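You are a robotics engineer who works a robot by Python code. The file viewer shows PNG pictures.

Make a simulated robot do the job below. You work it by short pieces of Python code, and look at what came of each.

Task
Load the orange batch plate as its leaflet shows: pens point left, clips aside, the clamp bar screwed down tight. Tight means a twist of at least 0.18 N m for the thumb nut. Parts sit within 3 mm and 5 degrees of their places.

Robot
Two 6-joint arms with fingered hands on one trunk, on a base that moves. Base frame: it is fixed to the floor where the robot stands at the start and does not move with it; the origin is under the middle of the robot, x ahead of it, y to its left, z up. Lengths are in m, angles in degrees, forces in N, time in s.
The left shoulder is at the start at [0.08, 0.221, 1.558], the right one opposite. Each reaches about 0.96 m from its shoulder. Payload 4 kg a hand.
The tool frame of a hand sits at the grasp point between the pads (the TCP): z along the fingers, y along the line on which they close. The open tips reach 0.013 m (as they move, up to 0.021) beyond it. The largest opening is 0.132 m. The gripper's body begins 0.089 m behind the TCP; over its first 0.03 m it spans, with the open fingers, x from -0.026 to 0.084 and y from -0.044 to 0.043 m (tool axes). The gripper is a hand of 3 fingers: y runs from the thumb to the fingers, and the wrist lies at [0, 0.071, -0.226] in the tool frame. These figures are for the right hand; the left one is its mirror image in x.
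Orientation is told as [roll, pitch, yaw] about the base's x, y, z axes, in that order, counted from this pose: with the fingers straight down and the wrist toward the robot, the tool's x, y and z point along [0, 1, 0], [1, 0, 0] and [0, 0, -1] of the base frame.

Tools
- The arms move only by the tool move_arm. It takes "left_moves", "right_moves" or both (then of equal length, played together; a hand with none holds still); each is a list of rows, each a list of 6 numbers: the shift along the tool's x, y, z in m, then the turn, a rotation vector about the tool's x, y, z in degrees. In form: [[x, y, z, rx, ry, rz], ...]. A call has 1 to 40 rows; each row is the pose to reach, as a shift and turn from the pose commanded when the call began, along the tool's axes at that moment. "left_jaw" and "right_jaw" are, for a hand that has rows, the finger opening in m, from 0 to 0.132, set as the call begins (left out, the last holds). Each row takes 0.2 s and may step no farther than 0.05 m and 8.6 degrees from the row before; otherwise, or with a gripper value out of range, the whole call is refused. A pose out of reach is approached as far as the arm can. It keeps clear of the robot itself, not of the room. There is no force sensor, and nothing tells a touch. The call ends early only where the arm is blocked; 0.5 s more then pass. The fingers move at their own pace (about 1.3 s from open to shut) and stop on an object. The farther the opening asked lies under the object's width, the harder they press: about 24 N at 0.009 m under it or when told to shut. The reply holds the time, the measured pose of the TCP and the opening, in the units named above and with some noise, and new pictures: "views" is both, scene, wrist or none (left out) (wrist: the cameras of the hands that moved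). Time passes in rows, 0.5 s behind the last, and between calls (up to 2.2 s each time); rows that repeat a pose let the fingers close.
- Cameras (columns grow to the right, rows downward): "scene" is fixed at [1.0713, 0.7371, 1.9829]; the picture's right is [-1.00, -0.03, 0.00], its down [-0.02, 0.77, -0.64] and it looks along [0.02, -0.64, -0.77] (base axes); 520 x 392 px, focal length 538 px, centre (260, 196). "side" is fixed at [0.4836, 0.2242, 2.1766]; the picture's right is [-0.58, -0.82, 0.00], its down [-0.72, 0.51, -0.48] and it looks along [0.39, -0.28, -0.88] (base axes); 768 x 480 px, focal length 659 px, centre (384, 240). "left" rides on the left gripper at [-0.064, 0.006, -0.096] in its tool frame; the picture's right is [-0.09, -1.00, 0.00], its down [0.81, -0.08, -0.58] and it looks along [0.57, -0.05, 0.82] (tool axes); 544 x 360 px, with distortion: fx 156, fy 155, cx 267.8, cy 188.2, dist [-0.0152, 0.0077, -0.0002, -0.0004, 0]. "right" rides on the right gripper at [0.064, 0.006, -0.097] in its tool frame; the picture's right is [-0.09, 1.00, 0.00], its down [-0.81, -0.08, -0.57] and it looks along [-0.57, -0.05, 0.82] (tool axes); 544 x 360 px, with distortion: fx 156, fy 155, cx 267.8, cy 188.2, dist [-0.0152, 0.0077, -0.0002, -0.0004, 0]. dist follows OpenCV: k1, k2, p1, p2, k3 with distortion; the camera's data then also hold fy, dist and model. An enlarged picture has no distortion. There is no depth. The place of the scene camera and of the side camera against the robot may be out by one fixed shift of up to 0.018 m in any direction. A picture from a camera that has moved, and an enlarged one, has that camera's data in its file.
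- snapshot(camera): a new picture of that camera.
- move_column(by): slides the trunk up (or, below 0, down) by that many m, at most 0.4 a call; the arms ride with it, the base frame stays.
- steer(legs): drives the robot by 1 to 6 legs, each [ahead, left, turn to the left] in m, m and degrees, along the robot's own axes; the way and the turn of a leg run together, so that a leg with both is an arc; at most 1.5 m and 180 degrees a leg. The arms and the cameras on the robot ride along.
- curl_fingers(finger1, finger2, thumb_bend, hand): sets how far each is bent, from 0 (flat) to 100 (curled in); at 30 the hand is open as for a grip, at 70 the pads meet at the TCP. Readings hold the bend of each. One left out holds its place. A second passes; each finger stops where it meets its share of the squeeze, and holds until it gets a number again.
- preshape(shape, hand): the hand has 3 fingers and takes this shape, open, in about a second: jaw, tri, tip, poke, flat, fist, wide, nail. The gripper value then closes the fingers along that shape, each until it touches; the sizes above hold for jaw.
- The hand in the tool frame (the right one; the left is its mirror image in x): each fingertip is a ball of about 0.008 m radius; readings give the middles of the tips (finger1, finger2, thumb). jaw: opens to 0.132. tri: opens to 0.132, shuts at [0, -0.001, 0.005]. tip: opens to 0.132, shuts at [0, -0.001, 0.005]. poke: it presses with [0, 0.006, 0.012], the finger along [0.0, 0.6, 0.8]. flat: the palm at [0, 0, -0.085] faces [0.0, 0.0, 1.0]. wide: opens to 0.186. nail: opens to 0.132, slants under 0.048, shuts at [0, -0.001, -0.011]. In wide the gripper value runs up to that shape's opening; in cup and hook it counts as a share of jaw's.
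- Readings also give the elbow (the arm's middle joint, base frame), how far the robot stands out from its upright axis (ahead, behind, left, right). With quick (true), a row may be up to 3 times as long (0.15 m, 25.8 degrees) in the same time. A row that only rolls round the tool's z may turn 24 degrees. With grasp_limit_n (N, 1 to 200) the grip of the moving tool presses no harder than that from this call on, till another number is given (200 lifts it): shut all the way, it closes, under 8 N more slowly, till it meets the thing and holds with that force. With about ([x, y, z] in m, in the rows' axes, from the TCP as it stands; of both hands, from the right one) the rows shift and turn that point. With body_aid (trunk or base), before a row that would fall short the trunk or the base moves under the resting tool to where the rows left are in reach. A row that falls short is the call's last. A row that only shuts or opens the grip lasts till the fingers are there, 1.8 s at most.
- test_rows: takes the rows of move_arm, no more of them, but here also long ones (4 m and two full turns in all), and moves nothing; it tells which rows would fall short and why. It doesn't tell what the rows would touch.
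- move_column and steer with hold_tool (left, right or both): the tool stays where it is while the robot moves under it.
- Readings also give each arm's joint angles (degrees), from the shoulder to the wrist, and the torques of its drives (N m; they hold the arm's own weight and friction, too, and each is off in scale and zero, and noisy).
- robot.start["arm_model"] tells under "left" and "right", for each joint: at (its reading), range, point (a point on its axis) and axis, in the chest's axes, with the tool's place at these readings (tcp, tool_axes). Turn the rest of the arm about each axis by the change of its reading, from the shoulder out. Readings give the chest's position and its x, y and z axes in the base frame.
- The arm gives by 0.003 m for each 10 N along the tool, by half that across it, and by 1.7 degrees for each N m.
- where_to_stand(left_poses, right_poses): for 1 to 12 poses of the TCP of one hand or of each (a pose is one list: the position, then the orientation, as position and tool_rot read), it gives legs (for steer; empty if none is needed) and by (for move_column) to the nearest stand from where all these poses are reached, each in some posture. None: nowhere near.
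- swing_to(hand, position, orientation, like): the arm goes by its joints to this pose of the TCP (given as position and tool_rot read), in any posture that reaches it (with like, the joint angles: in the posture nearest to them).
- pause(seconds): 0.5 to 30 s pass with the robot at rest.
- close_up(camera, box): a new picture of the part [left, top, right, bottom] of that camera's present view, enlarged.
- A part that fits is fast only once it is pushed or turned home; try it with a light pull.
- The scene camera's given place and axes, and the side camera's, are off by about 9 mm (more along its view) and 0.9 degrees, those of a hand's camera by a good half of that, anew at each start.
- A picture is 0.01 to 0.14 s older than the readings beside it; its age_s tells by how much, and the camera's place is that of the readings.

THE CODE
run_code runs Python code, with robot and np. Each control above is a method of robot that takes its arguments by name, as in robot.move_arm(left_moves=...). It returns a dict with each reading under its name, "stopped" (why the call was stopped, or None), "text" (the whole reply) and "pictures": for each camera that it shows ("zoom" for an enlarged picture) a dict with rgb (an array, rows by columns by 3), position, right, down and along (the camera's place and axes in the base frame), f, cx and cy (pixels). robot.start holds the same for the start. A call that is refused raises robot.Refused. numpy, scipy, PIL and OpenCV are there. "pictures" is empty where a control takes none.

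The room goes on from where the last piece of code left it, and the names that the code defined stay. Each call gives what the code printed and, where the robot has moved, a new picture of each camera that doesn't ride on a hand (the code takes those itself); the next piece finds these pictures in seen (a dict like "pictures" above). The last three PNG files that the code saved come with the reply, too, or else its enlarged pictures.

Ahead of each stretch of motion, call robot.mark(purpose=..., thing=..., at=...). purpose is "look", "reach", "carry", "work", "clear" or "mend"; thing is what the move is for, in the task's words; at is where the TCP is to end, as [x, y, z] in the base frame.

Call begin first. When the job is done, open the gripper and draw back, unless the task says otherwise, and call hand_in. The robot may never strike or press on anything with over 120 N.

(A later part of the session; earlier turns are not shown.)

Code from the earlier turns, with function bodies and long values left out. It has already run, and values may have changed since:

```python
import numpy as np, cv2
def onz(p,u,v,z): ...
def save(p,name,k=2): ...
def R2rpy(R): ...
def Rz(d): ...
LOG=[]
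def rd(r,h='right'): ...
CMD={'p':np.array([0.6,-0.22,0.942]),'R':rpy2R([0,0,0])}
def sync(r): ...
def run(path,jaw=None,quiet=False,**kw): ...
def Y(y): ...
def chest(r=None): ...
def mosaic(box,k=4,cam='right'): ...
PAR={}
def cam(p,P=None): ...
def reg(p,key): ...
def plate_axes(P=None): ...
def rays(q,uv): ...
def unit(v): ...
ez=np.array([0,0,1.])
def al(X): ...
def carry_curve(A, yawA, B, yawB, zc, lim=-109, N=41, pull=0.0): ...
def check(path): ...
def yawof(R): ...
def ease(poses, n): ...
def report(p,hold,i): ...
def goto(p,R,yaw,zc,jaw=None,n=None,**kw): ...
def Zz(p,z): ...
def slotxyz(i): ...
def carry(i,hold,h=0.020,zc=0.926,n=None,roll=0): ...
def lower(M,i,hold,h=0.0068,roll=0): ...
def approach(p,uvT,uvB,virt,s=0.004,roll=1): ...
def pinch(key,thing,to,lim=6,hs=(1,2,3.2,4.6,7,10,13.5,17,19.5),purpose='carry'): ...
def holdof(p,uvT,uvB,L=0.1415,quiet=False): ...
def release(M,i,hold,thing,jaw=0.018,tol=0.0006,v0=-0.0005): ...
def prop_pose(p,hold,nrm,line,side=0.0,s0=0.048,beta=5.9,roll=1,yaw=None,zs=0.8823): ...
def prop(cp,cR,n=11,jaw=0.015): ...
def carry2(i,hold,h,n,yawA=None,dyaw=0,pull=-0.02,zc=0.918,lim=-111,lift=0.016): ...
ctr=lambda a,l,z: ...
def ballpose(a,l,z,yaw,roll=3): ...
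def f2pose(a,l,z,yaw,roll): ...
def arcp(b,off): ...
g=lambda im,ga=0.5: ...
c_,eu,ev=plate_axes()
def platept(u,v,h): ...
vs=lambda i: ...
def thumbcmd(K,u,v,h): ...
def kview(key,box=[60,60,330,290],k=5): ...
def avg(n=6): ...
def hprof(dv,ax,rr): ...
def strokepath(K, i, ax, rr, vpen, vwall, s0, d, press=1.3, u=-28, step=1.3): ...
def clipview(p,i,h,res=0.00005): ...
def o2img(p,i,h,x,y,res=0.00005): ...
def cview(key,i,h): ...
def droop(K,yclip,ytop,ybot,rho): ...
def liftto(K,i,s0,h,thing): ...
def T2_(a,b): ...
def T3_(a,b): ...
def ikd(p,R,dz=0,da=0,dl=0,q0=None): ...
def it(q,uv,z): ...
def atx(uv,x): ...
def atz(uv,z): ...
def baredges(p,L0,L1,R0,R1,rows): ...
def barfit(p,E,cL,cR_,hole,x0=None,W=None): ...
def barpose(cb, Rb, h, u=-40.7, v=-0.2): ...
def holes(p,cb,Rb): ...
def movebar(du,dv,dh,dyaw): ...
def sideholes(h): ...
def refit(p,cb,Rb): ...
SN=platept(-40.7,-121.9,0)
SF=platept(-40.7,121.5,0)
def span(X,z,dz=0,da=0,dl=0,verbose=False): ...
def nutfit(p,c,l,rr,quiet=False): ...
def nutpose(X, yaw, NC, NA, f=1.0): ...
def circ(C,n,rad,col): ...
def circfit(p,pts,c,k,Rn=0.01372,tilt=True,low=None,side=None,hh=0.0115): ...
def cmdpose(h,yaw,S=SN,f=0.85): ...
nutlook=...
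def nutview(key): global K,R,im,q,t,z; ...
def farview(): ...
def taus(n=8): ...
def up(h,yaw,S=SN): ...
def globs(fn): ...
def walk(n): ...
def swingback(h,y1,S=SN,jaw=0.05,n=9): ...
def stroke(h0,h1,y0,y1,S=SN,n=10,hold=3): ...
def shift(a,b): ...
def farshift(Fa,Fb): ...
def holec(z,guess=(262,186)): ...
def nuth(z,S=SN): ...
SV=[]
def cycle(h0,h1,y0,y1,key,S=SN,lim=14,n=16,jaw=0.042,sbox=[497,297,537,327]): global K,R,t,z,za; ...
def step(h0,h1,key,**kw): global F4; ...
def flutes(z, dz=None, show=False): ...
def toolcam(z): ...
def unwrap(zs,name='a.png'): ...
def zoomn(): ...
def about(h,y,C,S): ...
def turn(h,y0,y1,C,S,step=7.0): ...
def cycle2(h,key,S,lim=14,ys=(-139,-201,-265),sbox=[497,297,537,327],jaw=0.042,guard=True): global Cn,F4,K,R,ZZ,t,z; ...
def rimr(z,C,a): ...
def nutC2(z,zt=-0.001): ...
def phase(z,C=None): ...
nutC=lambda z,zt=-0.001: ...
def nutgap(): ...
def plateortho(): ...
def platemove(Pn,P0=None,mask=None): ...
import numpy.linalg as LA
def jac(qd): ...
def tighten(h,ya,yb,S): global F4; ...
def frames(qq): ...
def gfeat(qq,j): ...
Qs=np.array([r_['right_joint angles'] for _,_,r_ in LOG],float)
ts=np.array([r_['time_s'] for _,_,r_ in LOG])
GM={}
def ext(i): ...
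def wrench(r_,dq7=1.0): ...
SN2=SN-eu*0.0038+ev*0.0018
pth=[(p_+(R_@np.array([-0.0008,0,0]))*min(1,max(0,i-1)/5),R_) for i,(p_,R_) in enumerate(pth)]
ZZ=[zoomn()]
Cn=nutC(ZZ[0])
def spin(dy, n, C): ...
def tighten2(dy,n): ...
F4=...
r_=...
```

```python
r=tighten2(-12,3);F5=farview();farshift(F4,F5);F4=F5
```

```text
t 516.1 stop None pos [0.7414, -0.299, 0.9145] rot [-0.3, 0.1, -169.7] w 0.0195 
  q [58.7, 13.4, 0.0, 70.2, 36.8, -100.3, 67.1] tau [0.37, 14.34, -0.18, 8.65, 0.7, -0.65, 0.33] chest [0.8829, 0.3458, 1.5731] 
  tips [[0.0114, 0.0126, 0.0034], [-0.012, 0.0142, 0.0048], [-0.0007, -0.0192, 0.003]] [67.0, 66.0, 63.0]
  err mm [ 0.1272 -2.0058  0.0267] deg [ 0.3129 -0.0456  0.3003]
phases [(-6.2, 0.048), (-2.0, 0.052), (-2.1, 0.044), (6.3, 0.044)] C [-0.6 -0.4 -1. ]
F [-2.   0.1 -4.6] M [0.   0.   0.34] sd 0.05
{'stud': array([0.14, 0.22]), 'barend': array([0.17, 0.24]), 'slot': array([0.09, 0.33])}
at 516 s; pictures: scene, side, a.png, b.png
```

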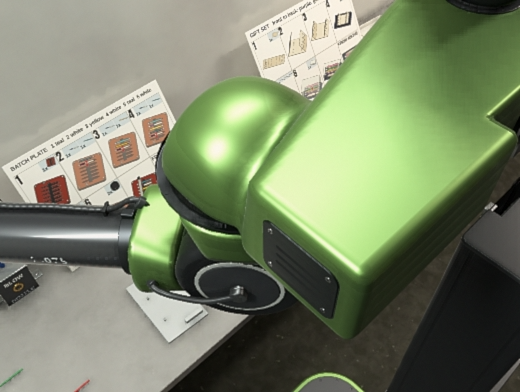

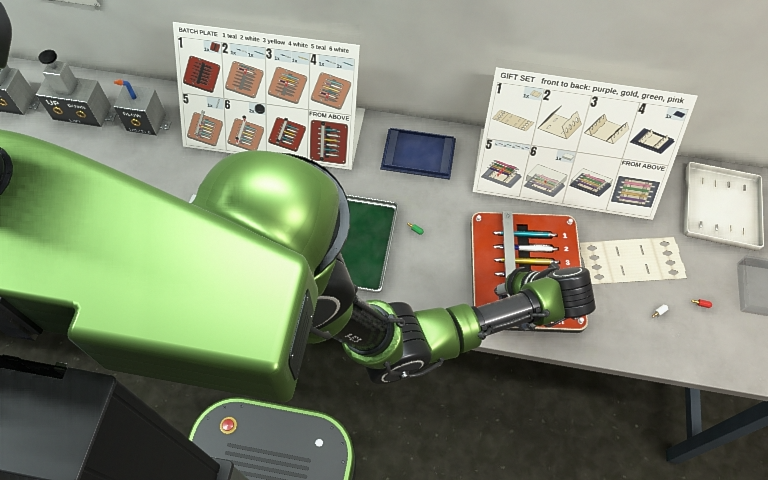

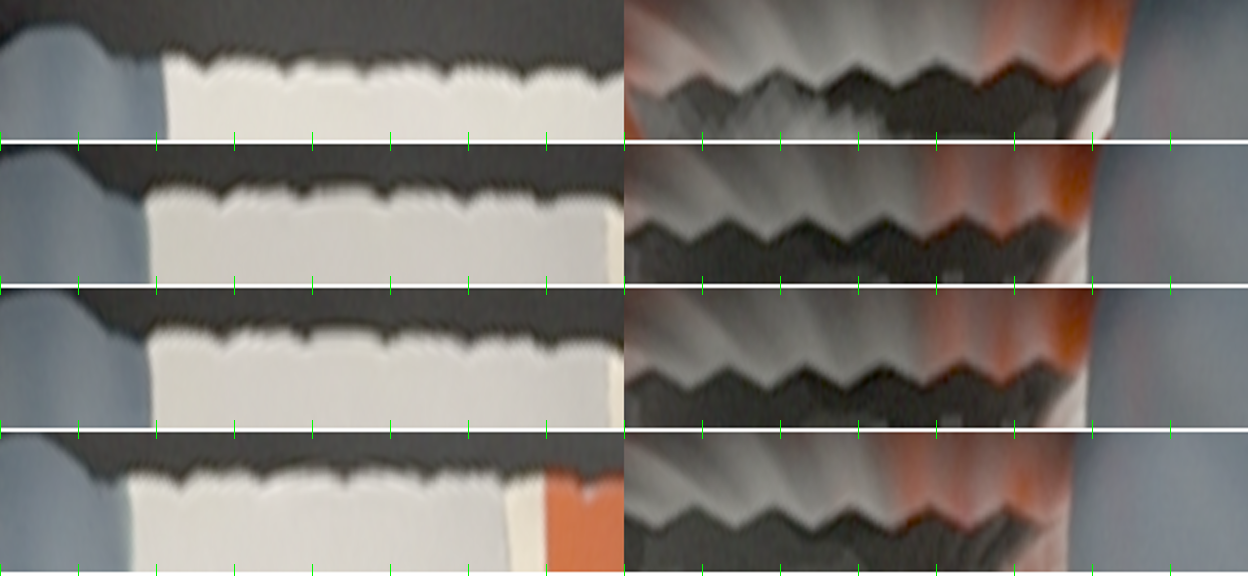

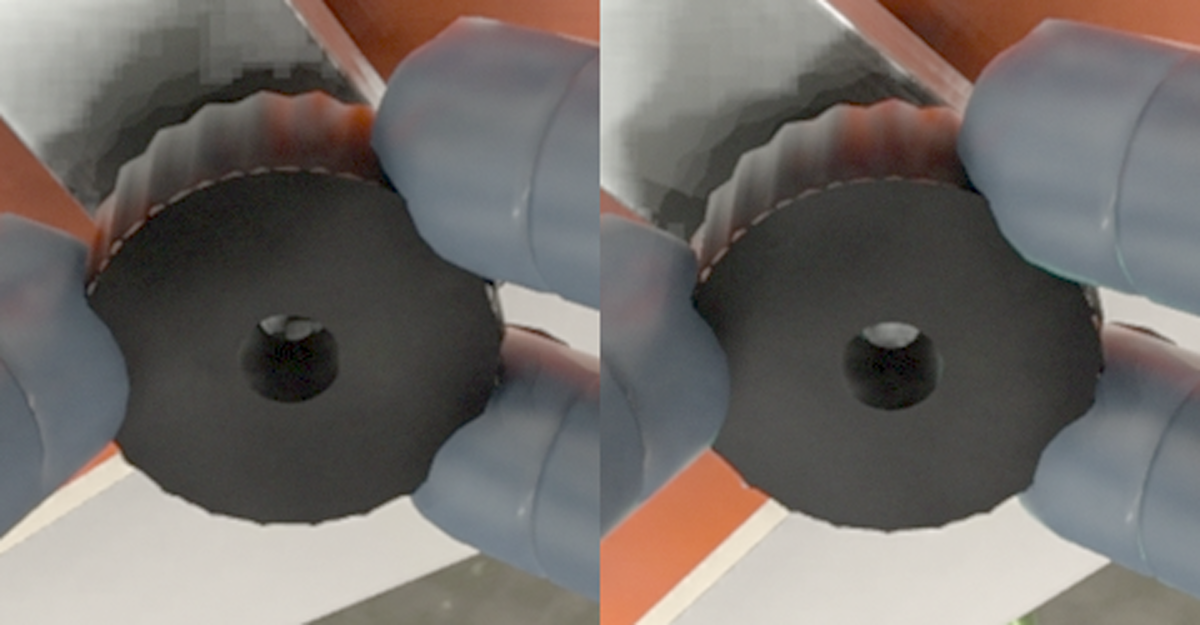

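```python
r=tighten2(-9,2);F5=farview();farshift(F4,F5);F4=F5
```

```text
t 517.1 stop None pos [0.7411, -0.2992, 0.9142] rot [-0.1, 0.2, -178.6] w 0.0195 
  q [59.2, 11.6, 0.0, 72.6, 38.7, -95.5, 74.1] tau [1.32, 13.11, -0.52, 8.65, 0.33, -0.31, 0.3] chest [0.8832, 0.3462, 1.5731] 
  tips [[0.0114, 0.0126, 0.0034], [-0.012, 0.0142, 0.0048], [-0.0007, -0.0192, 0.003]] [68.0, 66.0, 63.0]
  err mm [-0.2169 -2.2649 -0.2733] deg [ 0.1042 -0.1979  0.4002]
phases [(-6.2, 0.048), (-2.0, 0.052), (-2.1, 0.044), (6.3, 0.044), (3.3, 0.031)] C [-1.1 -0.6 -1. ]
F [-1.6  2.1 -3. ] M [0.01 0.01 0.36] sd 0.05
{'stud': array([ 0., -0.]), 'barend': array([-0.01,  0.  ]), 'slot': array([0., 0.])}
at 517 s; pictures: scene, side, a.png, b.png
```

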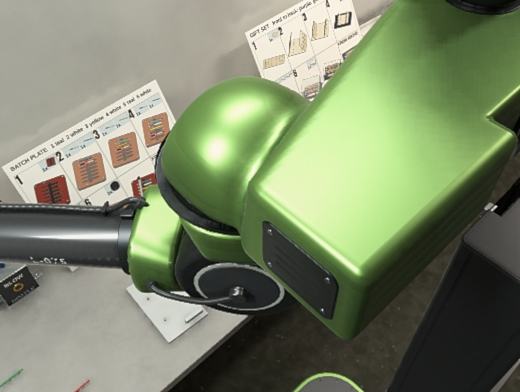

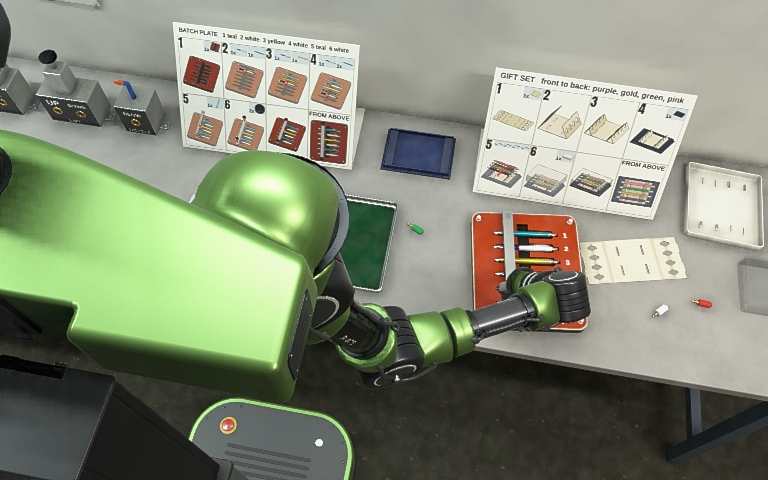

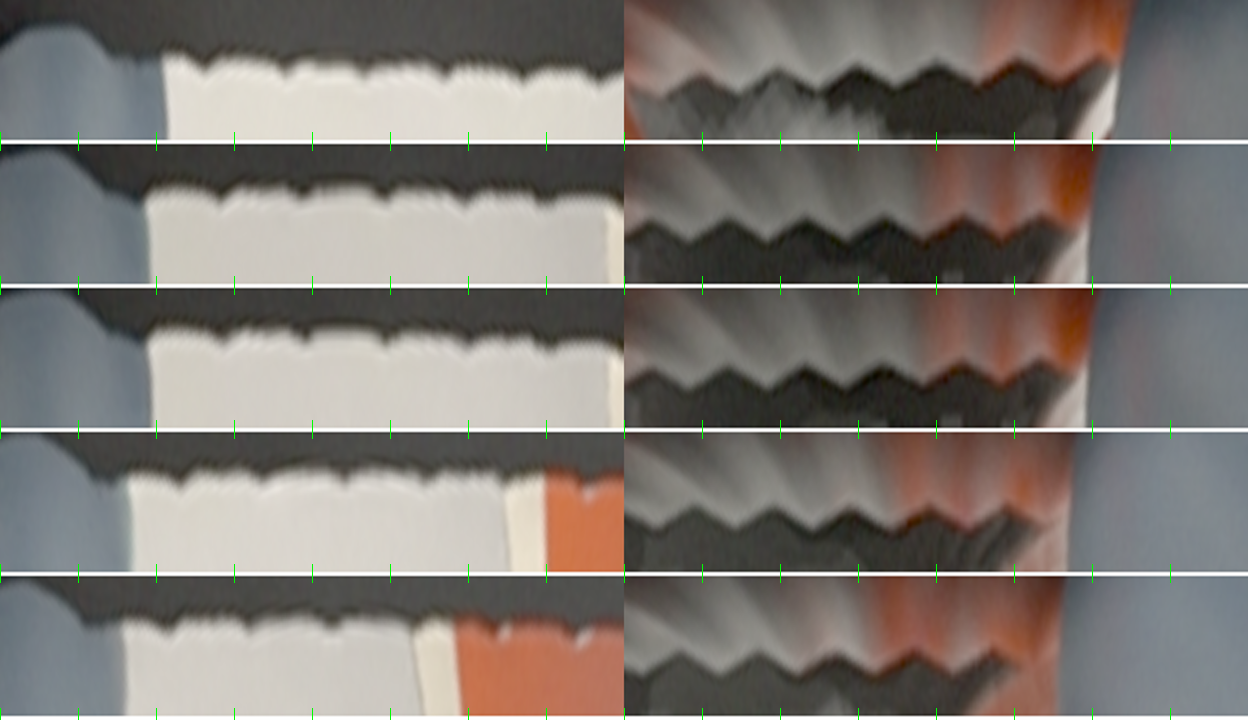

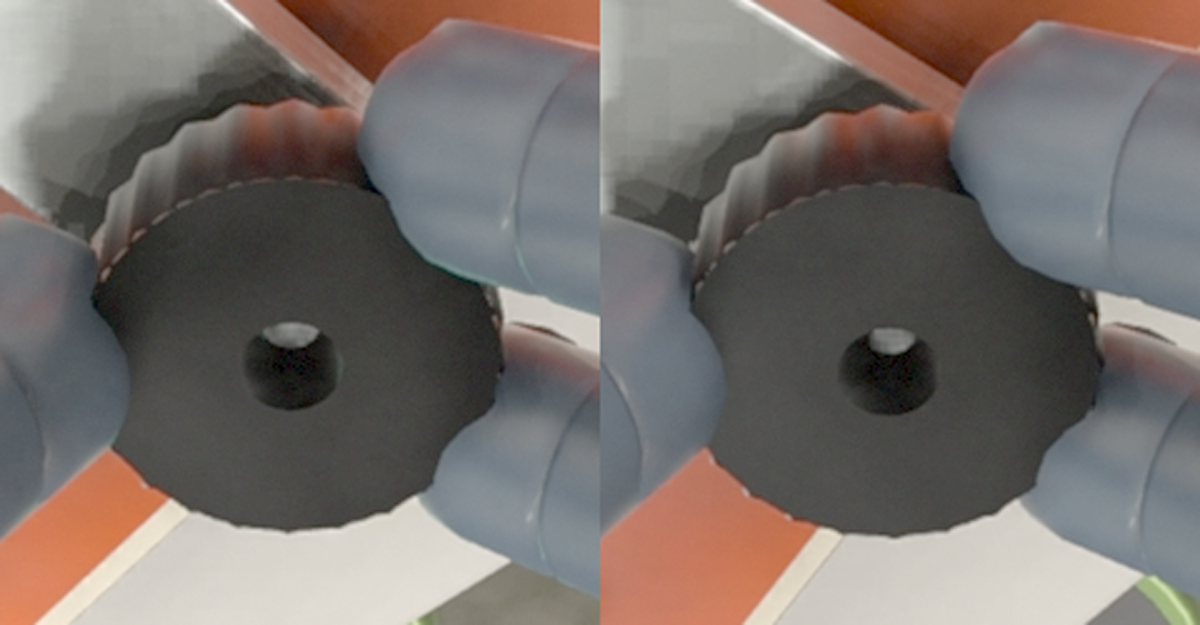

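```python
sS=robot.snapshot(camera='side')['pictures']['side'];qS=cam(reg(dict(sS),'side'))
BL=onz(qS,473,191,0.862);BR=onz(qS,653,218,0.862);ex_=unit(BR-BL)
def topc(uv,Bp):
    d=rays(qS,uv)[0];o=qS['position'];s=((Bp-o)@ex_)/(d@ex_);return o+d*s
print('BL',al(BL),'BR',al(BR),'TL',al(topc((496,68),BL)),'TR',al(topc((697,96),BR)))
# known aspect: use lengths of top and bottom edge
from scipy.optimize import brentq
for zt in (1.0,1.03,1.06,1.09,1.12):
    a_,b_=onz(qS,496,68,zt),onz(qS,697,96,zt);print(zt,al(a_).round(3),al(b_).round(3),round(LA.norm(a_-b_),3),round(LA.norm(BL-BR),3))
c,C=chest();sh=c+C@np.array([0.074,-0.223,0]);print('sh',al(sh),'SF',al(SF))
for da,dl in ((0,-0.3),(0.03,-0.3),(0.04,-0.25),(0.05,-0.2),(0.06,-0.15),(0.07,-0.12),(0.09,-0.08),(0.05,-0.3),(0.1,-0.05)):
    print(da,dl,span(SF,0.921,0.013,da,dl),span(SF,0.914,0.013,da,dl)[1],span(SF,0.914,0.0,da,dl)[1])
```

```text
BL [1.0531 0.4305 0.862 ] BR [1.0558 0.0101 0.862 ] TL [1.1951 0.4315 1.1267] TR [1.2024 0.011  1.1197]
1.0 [1.316 0.424 1.   ] [ 1.317 -0.044  1.   ] 0.467 0.42
1.03 [1.287 0.426 1.03 ] [ 1.288 -0.03   1.03 ] 0.455 0.42
1.06 [1.259 0.427 1.06 ] [ 1.259 -0.016  1.06 ] 0.444 0.42
1.09 [1.23  0.429 1.09 ] [ 1.231 -0.002  1.09 ] 0.432 0.42
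1.12 [1.202 0.431 1.12 ] [1.202 0.011 1.12 ] 0.42 0.42
sh [0.4531 0.6461 1.5729] SF [0.9744 0.3482 0.8839]
0 -0.3 (np.float64(0.521), '#############.........#############') ############...........############ #############.........#############
0.03 -0.3 (np.float64(0.491), '###################################') ################################### ###################################
0.04 -0.25 (np.float64(0.484), '###################################') ################################### ###################################
0.05 -0.2 (np.float64(0.481), '###################################') ################################### ###################################
0.06 -0.15 (np.float64(0.484), '###################################') ################################### ###################################
0.07 -0.12 (np.float64(0.485), '###################################') ################################### ###################################
0.09 -0.08 (np.float64(0.483), '###################################') ################################### ###################################
0.05 -0.3 (np.float64(0.471), '###################################') ################################### #################.#################
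0.1 -0.05 (np.float64(0.489), '###################################') ################################### ###################################
at 517 s; pictures: none, as the robot has not moved
```

```python
robot.mark(purpose='clear',thing='thumb nut',at=[float(x) for x in CMD['p']+ez*0.03])
pa,Ra=CMD['p'].copy(),CMD['R'].copy()
A=(pa+ez*0.03,Ra);N1=np.array([1.3192,0.0914,0.885]);B=(N1+ez*0.022,Y(-135))
cur,ls=carry_curve(A,-179,B,-135,0.96,pull=-0.02);print(ls.max())
path=[(pa,Ra),(pa,Ra),(pa+ez*0.008,Ra),(pa+ez*0.02,Ra)]
full=path+ease([path[-1]]+cur,24)
if check(full):
    robot.mark(purpose='reach',thing='second thumb nut',at=[float(x) for x in N1])
    r=run(full,jaw=0.048)
    Kn=mosaic([170,90,380,260],k=4);reg(Kn,'n1A');save(g(Kn['rgb'],0.6),'a.png',1.3)
    zn=zoomn();reg(zn,'n1A');save(g(zn['rgb'],0.5),'b.png',2)
    PO2,Sx=plateortho();print(platemove(PO2));save(g(Sx['rgb'],0.7),'c.png',1.3)
```

```text
0.0
28 rows; min [ -34.   -6.    0.   57.   35. -101.   75.    0.] max [ 59.  22.   0. 100.  40. -60. 117.   0.]
every row is in reach
t 524.2 stop None pos [1.3179, 0.085, 0.9068] rot [0.5, -0.1, -135.1] w 0.0495 
  q [-33.8, 20.1, 0.0, 59.5, 37.7, -60.3, 110.0] tau [-0.63, 16.95, -0.24, 7.97, 0.6, 0.11, -0.15] chest [0.8845, 0.3486, 1.5728] 
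  tips [[0.0116, 0.0323, 0.0053], [-0.0114, 0.0325, 0.0049], [0.0005, -0.0339, 0.0039]] [56.0, 55.0, 55.0]
  err mm [-1.3 -6.4 -0.2] deg [-0.4245 -0.2825 -0.0996]
{'near': array([-4.98,  1.53]), 'far': array([0.6 , 1.47]), 'mid': array([-2.2 ,  0.57]), 'cw deg': 1.31}
at 524 s; pictures: scene, side, a.png, b.png, c.png
```

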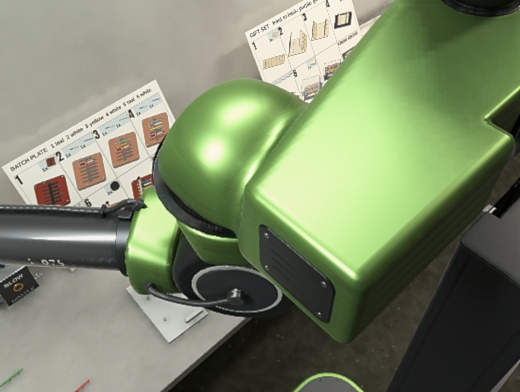

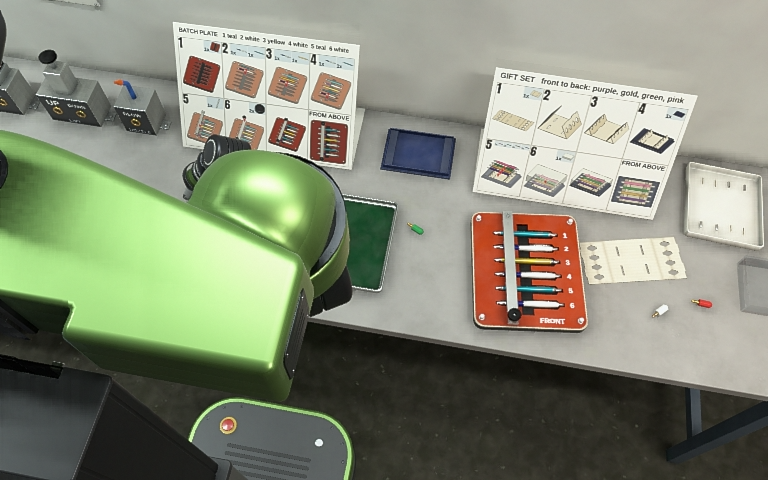

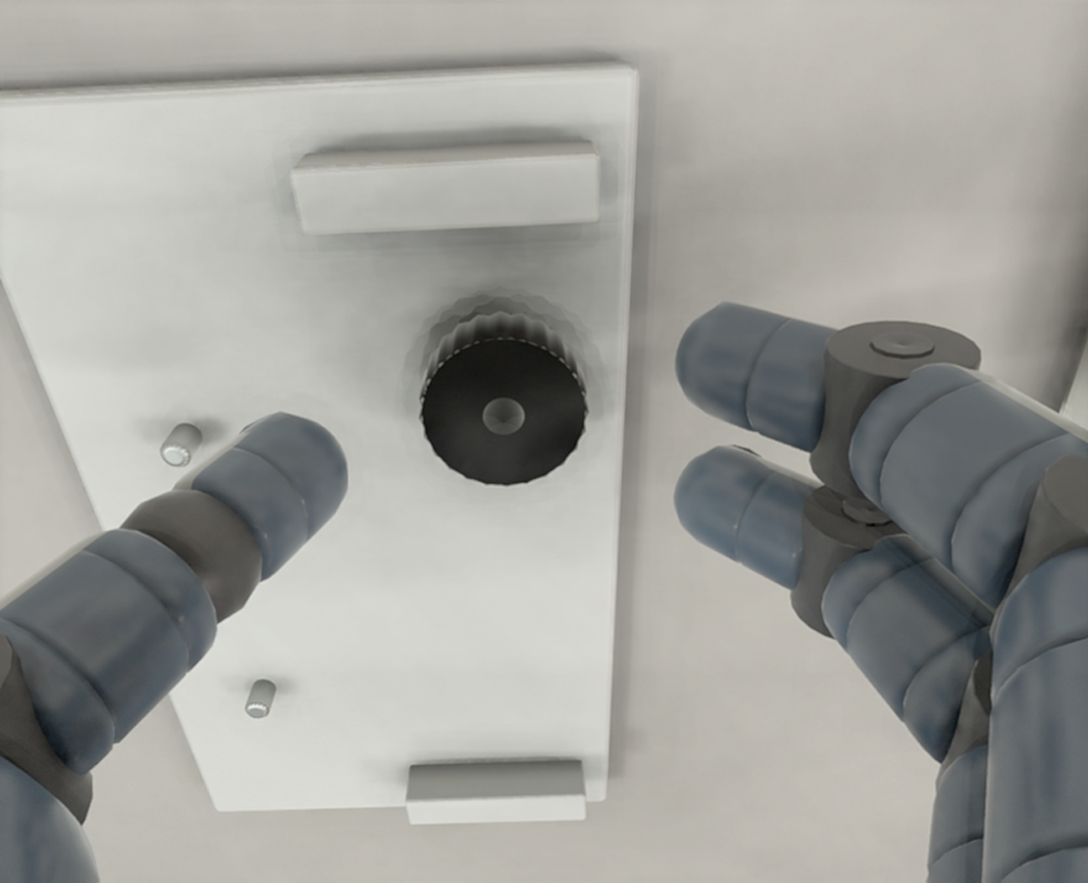

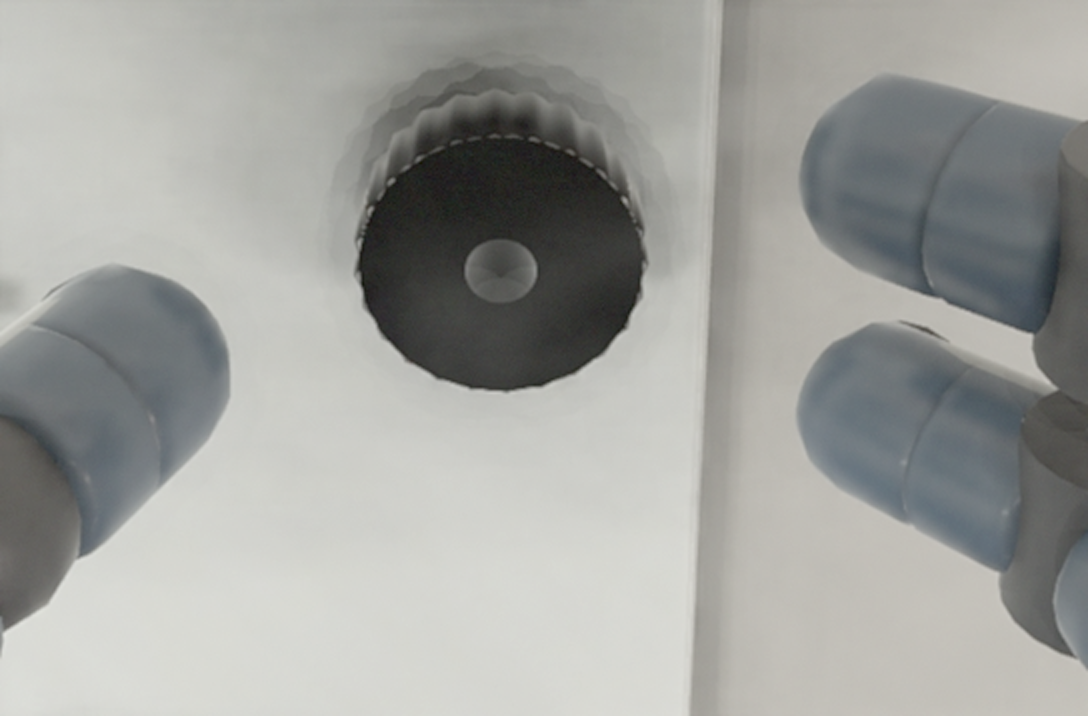

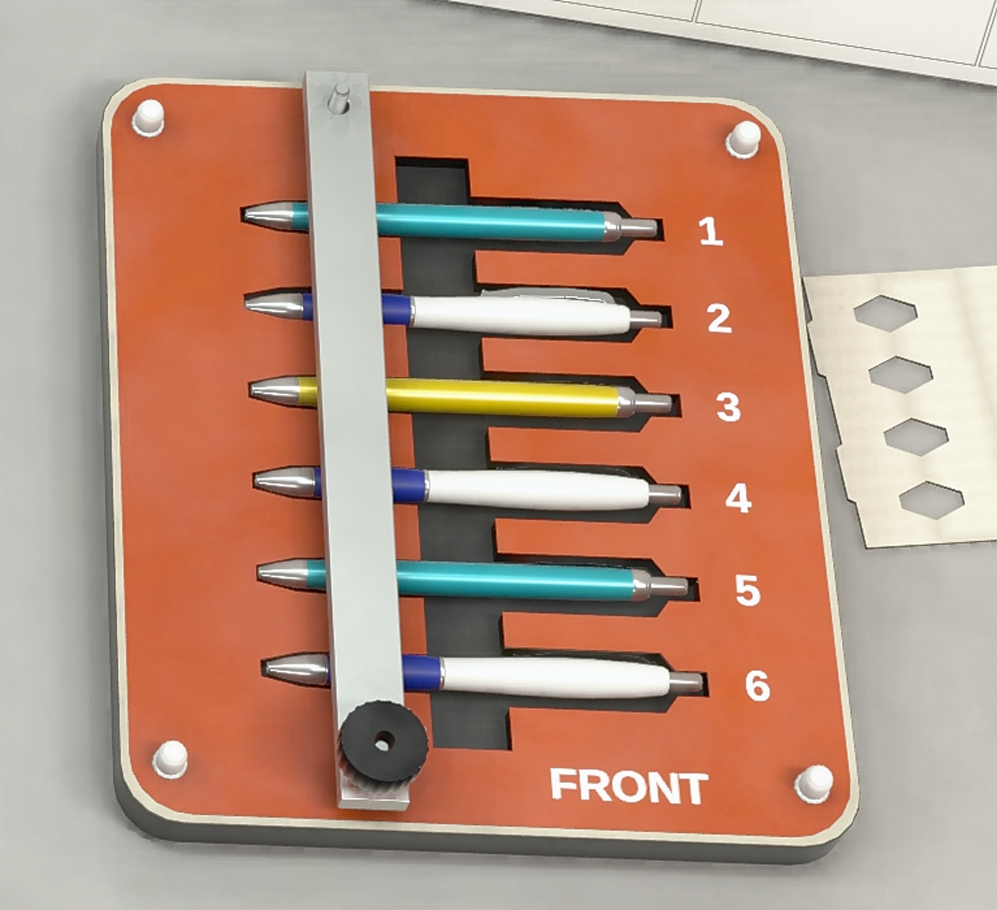

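```python
zn=zoomn();reg(zn,'n1A');save(g(zn['rgb'],0.5),'b.png',2)
C_,A_=circfit(zn,[(357,274),(366,306),(384,337),(409,362),(440,379),(474,389),(508,391),(541,386),(573,373),(605,352),(628,326),(643,295),(648,264),(500,137),(452,143),(550,144),(600,172),(396,178)],(501,270.5),2,tilt=False)
t,R=cam(zn)['T'];X1=t+R@C_;print(X1,al(X1),'tool',t,R2rpy(R),'cmd',CMD['p'])
print('on z=.8835',onz(cam(zn),501/2-.25,270.5/2-.25,0.8835))
```

```text
nut in tool [-2.5 -1.6 20.9] tilt deg [ 0. -0.] rms 0.78
[1.3176 0.0913 0.887 ] [0.8671 0.9963 0.887 ] tool [1.3182 0.0886 0.9079] [   0.4875   -0.2231 -135.0336] cmd [1.3192 0.0914 0.907 ]
on z=.8835 [1.3165 0.0927 0.8835]
at 524 s; pictures: b.png
```

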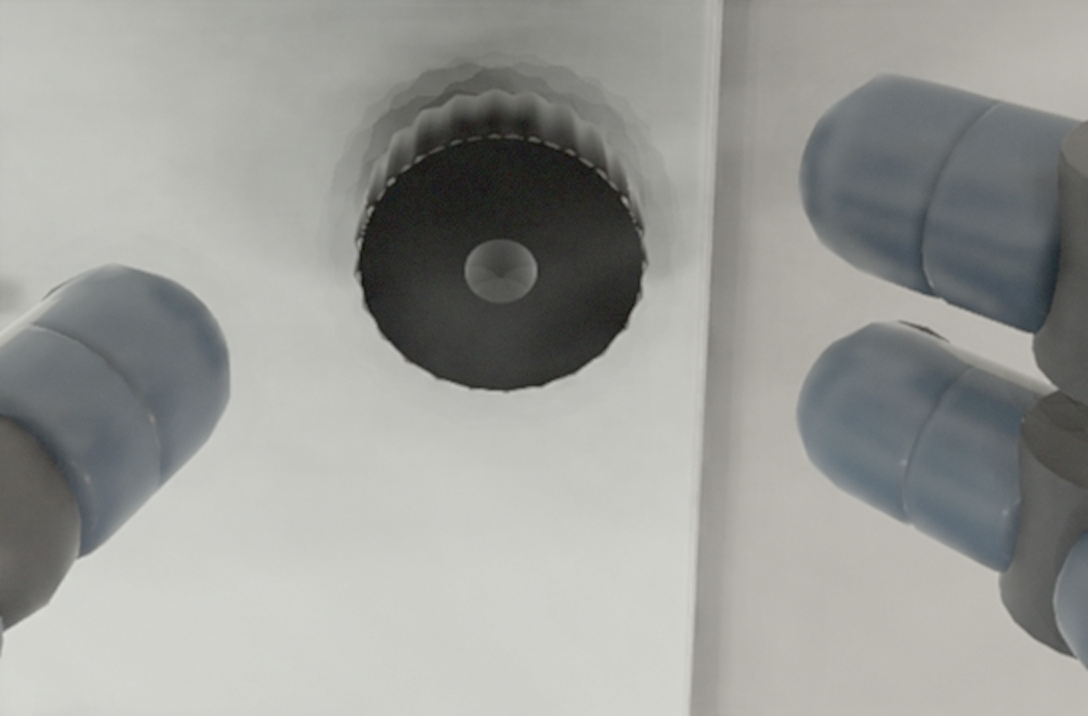

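```python
G1=np.array([1.3173,0.0921,0.8838]);pa=CMD['p'].copy()
r=run([(pa+(G1-pa)*np.array([a_,a_,b_]),Y(-135)) for a_,b_ in ((.6,.25),(1,.55),(1,.8),(1,.95),(1,1),(1,1))])
zn=zoomn();reg(zn,'n1B');save(g(zn['rgb'],0.5),'b.png',2);print(nutC2(zn)*1e3,holec(zn))
```

```text
t 525.6 stop None pos [1.3175, 0.0904, 0.8854] rot [0.5, 0.0, -135.0] w 0.0495 
  q [-34.1, 21.4, 0.0, 53.9, 39.3, -56.7, 107.0] tau [-0.02, 16.43, -0.27, 7.78, 0.61, 0.1, -0.22] chest [0.8846, 0.3486, 1.5728] 
  tips [[0.0116, 0.0323, 0.0053], [-0.0114, 0.0325, 0.0049], [0.0005, -0.0339, 0.0039]] [56.0, 55.0, 55.0]
  err mm [ 0.2 -1.7  1.6] deg [-0.3536 -0.3536  0.    ]
[ 0.7314  0.0432 -1.    ] (np.float64(272.0), np.float64(172.0))
at 526 s; pictures: scene, side, b.png
```

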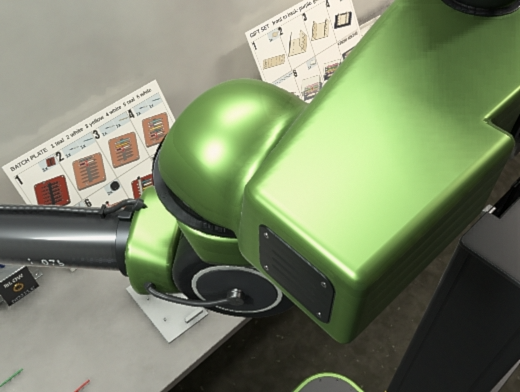

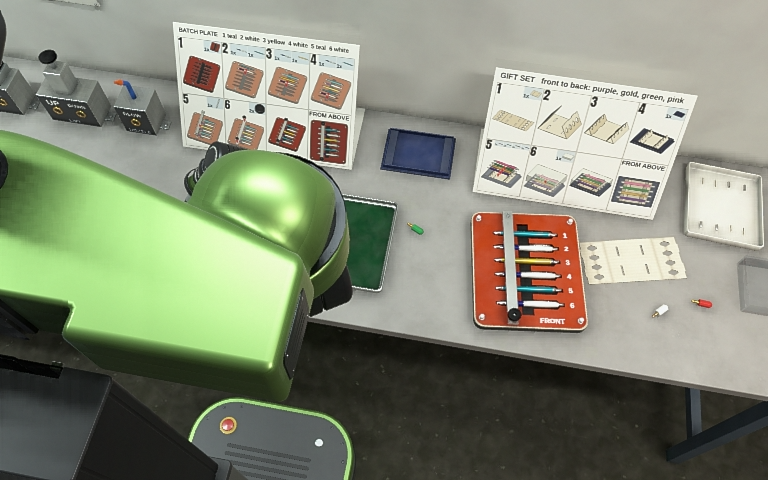

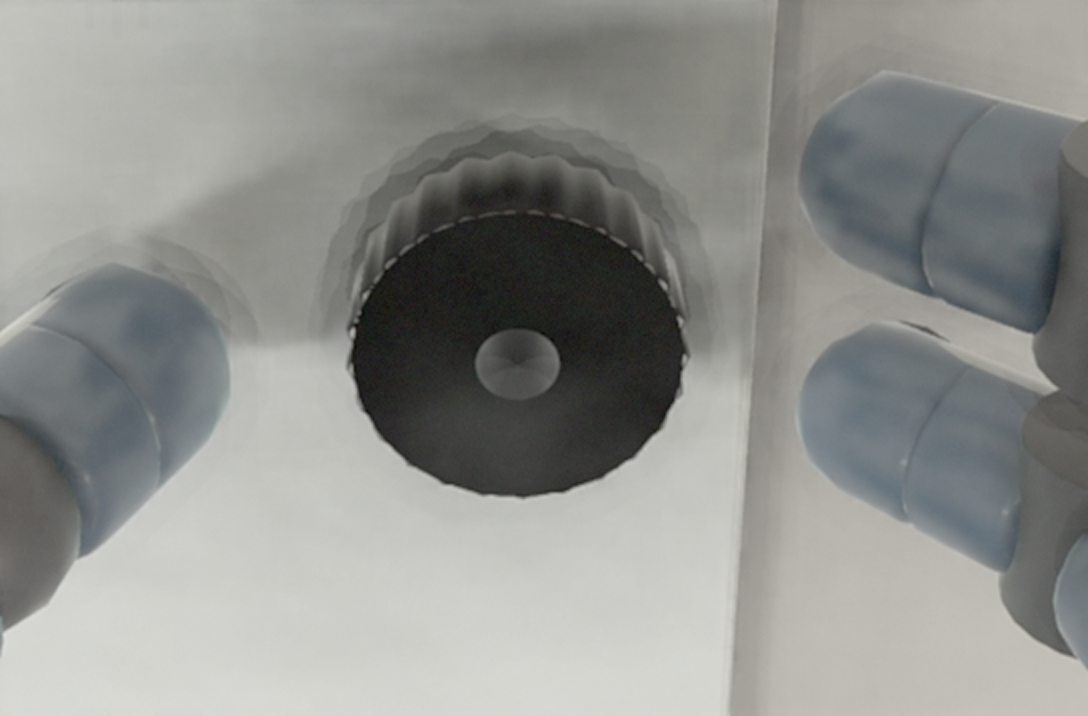

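```python
r=run([(G1,Y(-135))]*4,jaw=0.0,grasp_limit_n=14)
za=zoomn()
if abs(r['right_grip_width']-0.02)<0.004:
    robot.mark(purpose='carry',thing='second thumb nut',at=[float(x) for x in SF+ez*0.036])
    r=run([(G1+ez*d,Y(-135)) for d in (0.004,0.012,0.024,0.038,0.052,0.06)])
    zn=zoomn();reg(zn,'n1C');save(g(zn['rgb'],0.5),'b.png',2);save(g(za['rgb'],0.5),'a.png',2);print(nutC2(za)*1e3,nutC2(zn)*1e3)
```

```text
t 527.8 stop None pos [1.3175, 0.0904, 0.8852] rot [0.5, 0.0, -135.1] w 0.0205 
  q [-34.1, 21.4, 0.0, 53.8, 39.3, -56.7, 107.0] tau [-0.04, 16.51, -0.1, 7.98, 0.53, 0.04, -0.16] chest [0.8846, 0.3486, 1.5728] 
  tips [[0.0127, 0.0177, 0.0046], [-0.0119, 0.0171, 0.0061], [0.0005, -0.0176, 0.0035]] [65.0, 65.0, 64.0]
  err mm [ 0.2 -1.7  1.4] deg [-0.3539 -0.3532 -0.1   ]
t 529.6 stop None pos [1.3169, 0.0893, 0.945] rot [0.5, 0.0, -135.1] w 0.0205 
  q [-34.1, 18.3, 0.0, 68.6, 35.4, -65.9, 115.0] tau [-0.2, 16.45, 0.06, 8.78, 0.46, -0.02, -0.1] chest [0.8846, 0.3486, 1.5728] 
  tips [[0.0127, 0.0177, 0.0046], [-0.0119, 0.0171, 0.0061], [0.0005, -0.0176, 0.0035]] [65.0, 65.0, 64.0]
  err mm [-0.4 -2.8  1.2] deg [-0.3539 -0.3532 -0.1   ]
[-0.5186  1.3232 -1.    ] [-0.4891  1.3385 -1.    ]
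at 530 s; pictures: scene, side, b.png, a.png
```

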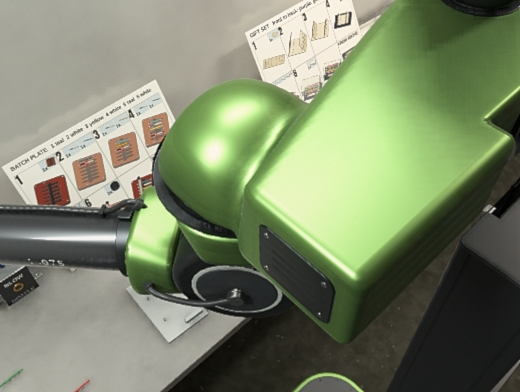

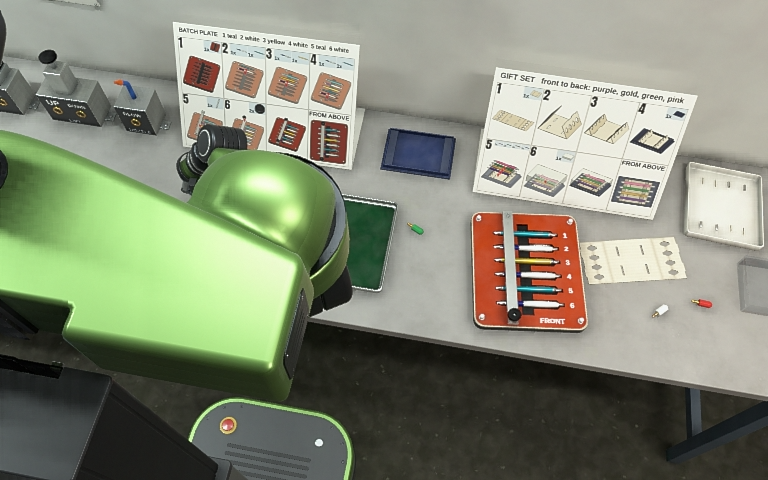

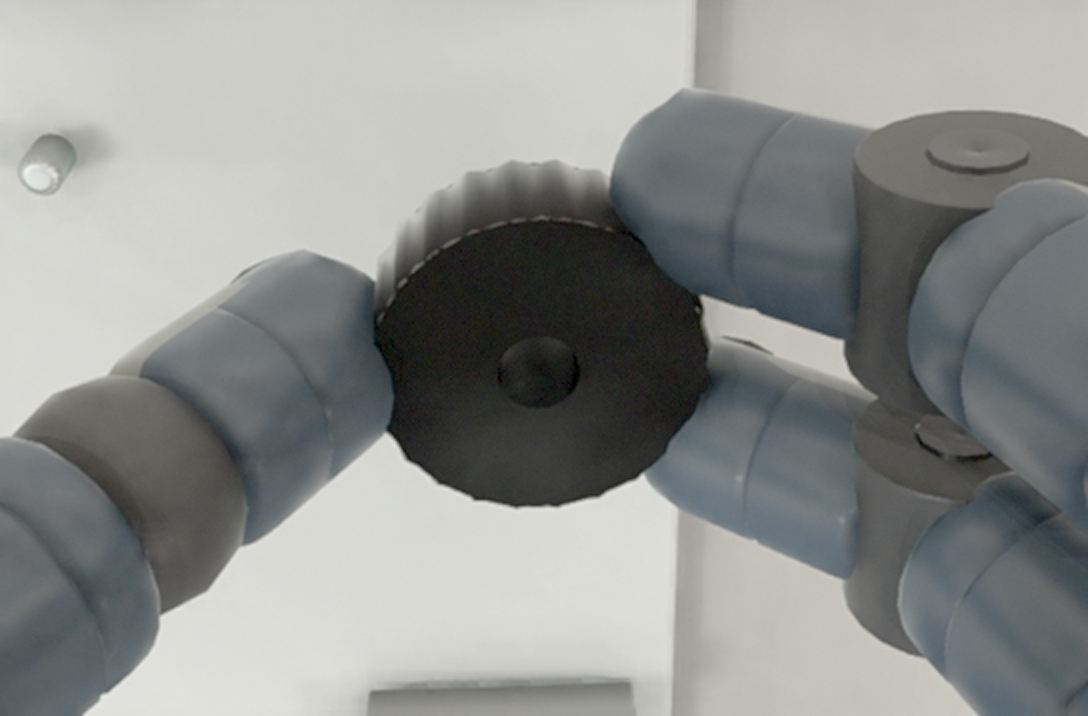

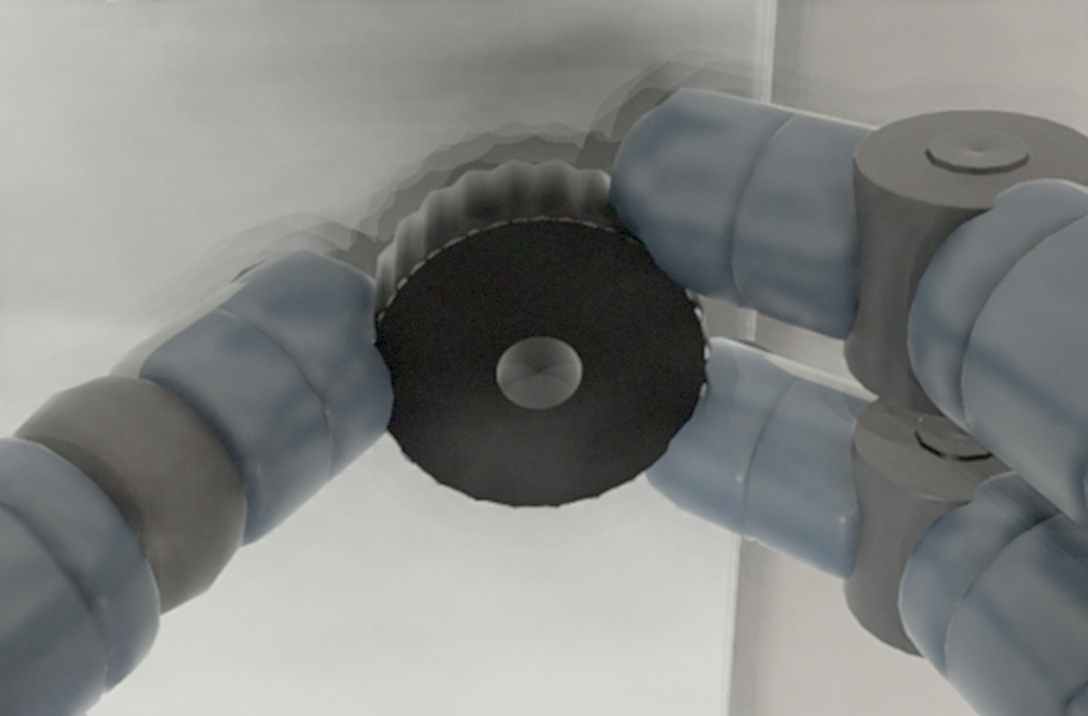

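```python
print({k:v for k,v in PAR.items() if not k.startswith('v_')})
NC,NA=circfit(zn,[(375,335),(388,430),(410,460),(440,483),(477,500),(520,507),(560,507),(600,497),(637,477),(708,385),(709,350),(701,305),(630,233),(585,221),(545,217),(500,222),(452,241),(410,275),(385,310)],(538.5,372),2)
r=robot.steer(legs=[[0.07,-0.12,0.0]]);print(r['stopped'],r['robot x, y, heading'],r['right_position'],r['right_tool_rot'],r['left_position'],r['chest position'])
sync(r);c,C=chest();sh=c+C@np.array([0.074,-0.223,0]);print('sh',al(sh),span(SF,0.921),span(SF,0.914))
print(nutC2(zoomn())*1e3)
```

```text
{'mount': array([-0.0035, -0.0023, -0.0009, -0.0025,  0.0042, -0.0002]), 'side': array([-0.0014, -0.0043,  0.0081, -0.0018,  0.0089,  0.0122]), 'scene': array([-0.0006,  0.0004,  0.0026,  0.0131, -0.0079, -0.0036]), 'left': array([-0., -0., -0., -0., -0., -0.]), 'plate': array([ 0.8128, -0.4051,  0.8839, -0.6215]), 'shape': array([ 0.0339, -0.0734,  0.0029, -0.0603,  0.006 , -0.0457,  0.0068, -0.0185,  0.0071,  0.0107,  0.058 ,  0.0626,  0.0045,  0.0729,  0.0258]), 'rad': array([0.0078, 0.009 ]), 'X_w1tip': array([ 1.2604, -0.0672,  0.8714]), 'X_bt6F': array([ 0.7048, -0.4177,  0.8831]), 'X_cfL': array([ 0.9133, -0.4545,  0.8843]), 'X_w1bt': array([1.1552, 0.0266, 0.8727]), 'X_cnR': array([ 0.7187, -0.3465,  0.8837]), 'X_ybt': array([ 1.1926, -0.1045,  0.8715]), 'X_t2tip': array([ 0.967 , -0.1138,  0.8714]), 'X_cfR': array([ 0.8984, -0.4754,  0.8839]), 'X_ytip': array([ 1.0824, -0.0167,  0.8707]), 'X_w2bt': array([ 1.149 , -0.1818,  0.8732]), 'X_t2bt': array([ 1.0726, -0.0186,  0.8711]), 'X_studF': array([ 0.9353, -0.4429,  0.909 ]), 'X_w3bt': array([ 1.0252, -0.1096,  0.8724]), 'X_t1bt': array([ 1.082 , -0.0628,  0.8707]), 'X_w3tip': array([ 1.1175, -0.2163,  0.8707]), 'X_cnL': array([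 0.7337, -0.3256,  0.8844]), 'X_w2tip': array([ 1.0464, -0.0858,  0.8714]), 'X_t1tip': array([ 1.1873, -0.1551,  0.8718]), 'X_studN': array([ 0.7373, -0.3011,  0.9098]), 'X_w2clip': array([ 1.1116, -0.1356,  0.8666]), 'X_t1clip': array([ 1.1215, -0.1079,  0.8661])}
nut in tool [ 0.2  1.9 -1.8] tilt deg [-0.8 -2.8] rms 0.72
None [0.8391, 0.2177, -45.4] [1.2827, -0.0428, 0.9463] [0.2, 0.0, -135.1] [1.7206, 0.3015, 1.2387] [0.8485, 0.2168, 1.5719]
sh [0.5198 0.53   1.5725] (np.float64(0.49), '###################################') (np.float64(0.49), '###################################')
[-0.5518  1.0203 -1.    ]
at 532 s; pictures: scene, side, 1933_zoom.png
```

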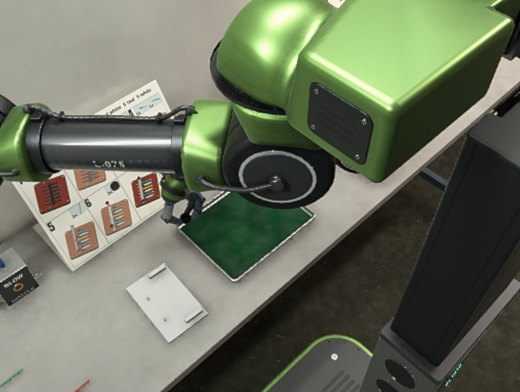

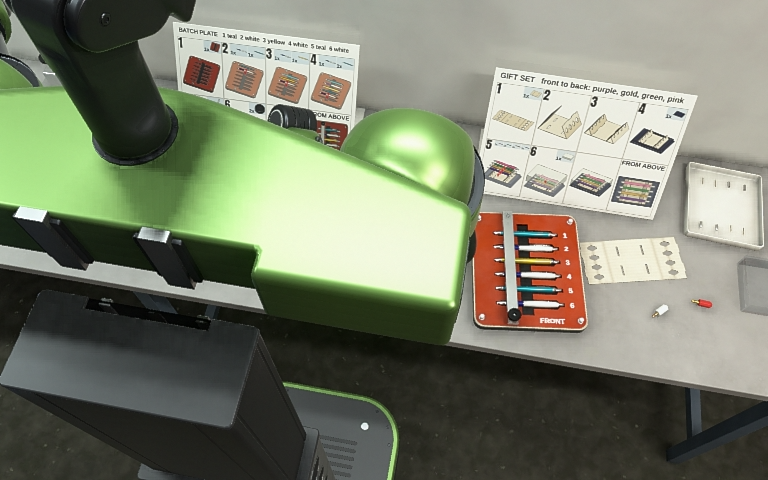

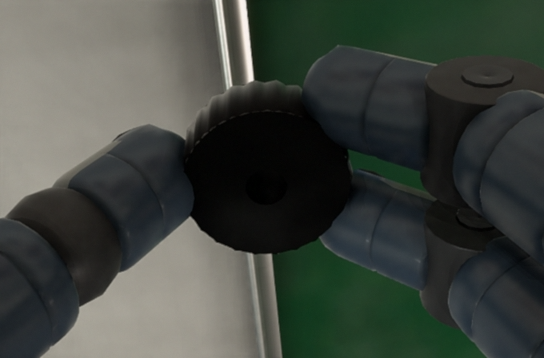

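```python
def setplate(du,dv,cw):
    global c_,eu,ev,SN,SF
    P_=PAR['plate'];P_[:3]=c_+eu*du*1e-3+ev*dv*1e-3;P_[3]-=np.radians(cw);c_,eu,ev=plate_axes();SN=platept(-40.7,-121.9,0);SF=platept(-40.7,121.5,0)
OLD=(c_.copy(),eu.copy(),ev.copy(),PAR['plate'].copy())
setplate(-2.1,0.77,1.31);print(SN,SF)
radF=np.degrees(np.arctan2(*(SF-sh)[[1,0]]));print('radial',radF)
B=nutpose(SF+ez*0.056,23,NC,NA,0.85)
cur,ls=carry_curve((CMD['p'].copy(),CMD['R'].copy()),-135,B,23,0.95,pull=-0.035);print(ls.round(0))
path=ease(cur,30);print(np.array([np.r_[al(p_),yawof(R_)] for p_,R_ in path])[::3].round(3))
if check(path):
    r=run(path+[path[-1]])
    K,z,t,R=nutlook('fA');save(g(K['rgb'],0.7),'a.png',1);save(g(z['rgb'],0.5),'b.png',2)
```

```text
[ 0.7416 -0.2981  0.8839] [ 0.9362 -0.4443  0.8839]
radial -66.75887968250134
[ 0.  0.  0.  0.  0.  0.  0.  0.  0.  0.  0.  1.  2.  4.  6.  9. 12. 15. 17. 19. 20. 21. 22. 22. 22. 22. 21. 20. 19. 18. 16. 13. 10.  8.  5.  3.  1.
  0.  0.  0.  0.]
[[   0.939    0.873    0.947 -133.013]
 [   0.953    0.835    0.948 -116.258]
 [   0.968    0.776    0.949  -97.689]
 [   0.98     0.714    0.95   -81.26 ]
 [   0.988    0.654    0.95   -67.518]
 [   0.993    0.589    0.95   -51.749]
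 [   0.995    0.523    0.95   -33.696]
 [   0.993    0.46     0.949  -16.769]
 [   0.988    0.405    0.947   -1.483]
 [   0.979    0.358    0.942   16.809]]
30 rows; min [ -33.   11.    0.   60.  -37. -109.  -82.    0.] max [ 15.  24.   0.  81.  40. -68. 112.   0.]
every row is in reach
t 538.6 stop None pos [0.9332, -0.4442, 0.9368] rot [0.9, -2.3, 22.9] w 0.0205 
  q [14.8, 18.1, 0.0, 67.9, -37.2, -91.6, -82.3] tau [-0.45, 15.28, -0.09, 7.96, -0.4, -0.25, -0.06] chest [0.8475, 0.2126, 1.5729] 
  tips [[0.0125, 0.0166, 0.0053], [-0.0122, 0.0174, 0.004], [0.0005, -0.0176, 0.0035]] [66.0, 65.0, 64.0]
  err mm [-1.4017  1.0285 -1.1532] deg [ 0.1967  0.1909 -0.076 ]
fA edges 64 rms px 0.16 corr [ 0.04 -0.23  1.15  2.71  0.67 -1.13]
tool in plate [-38.6 119.6  53.2] [ 1.  -2.3 22.8]
at 539 s; pictures: scene, side, a.png, b.png
```

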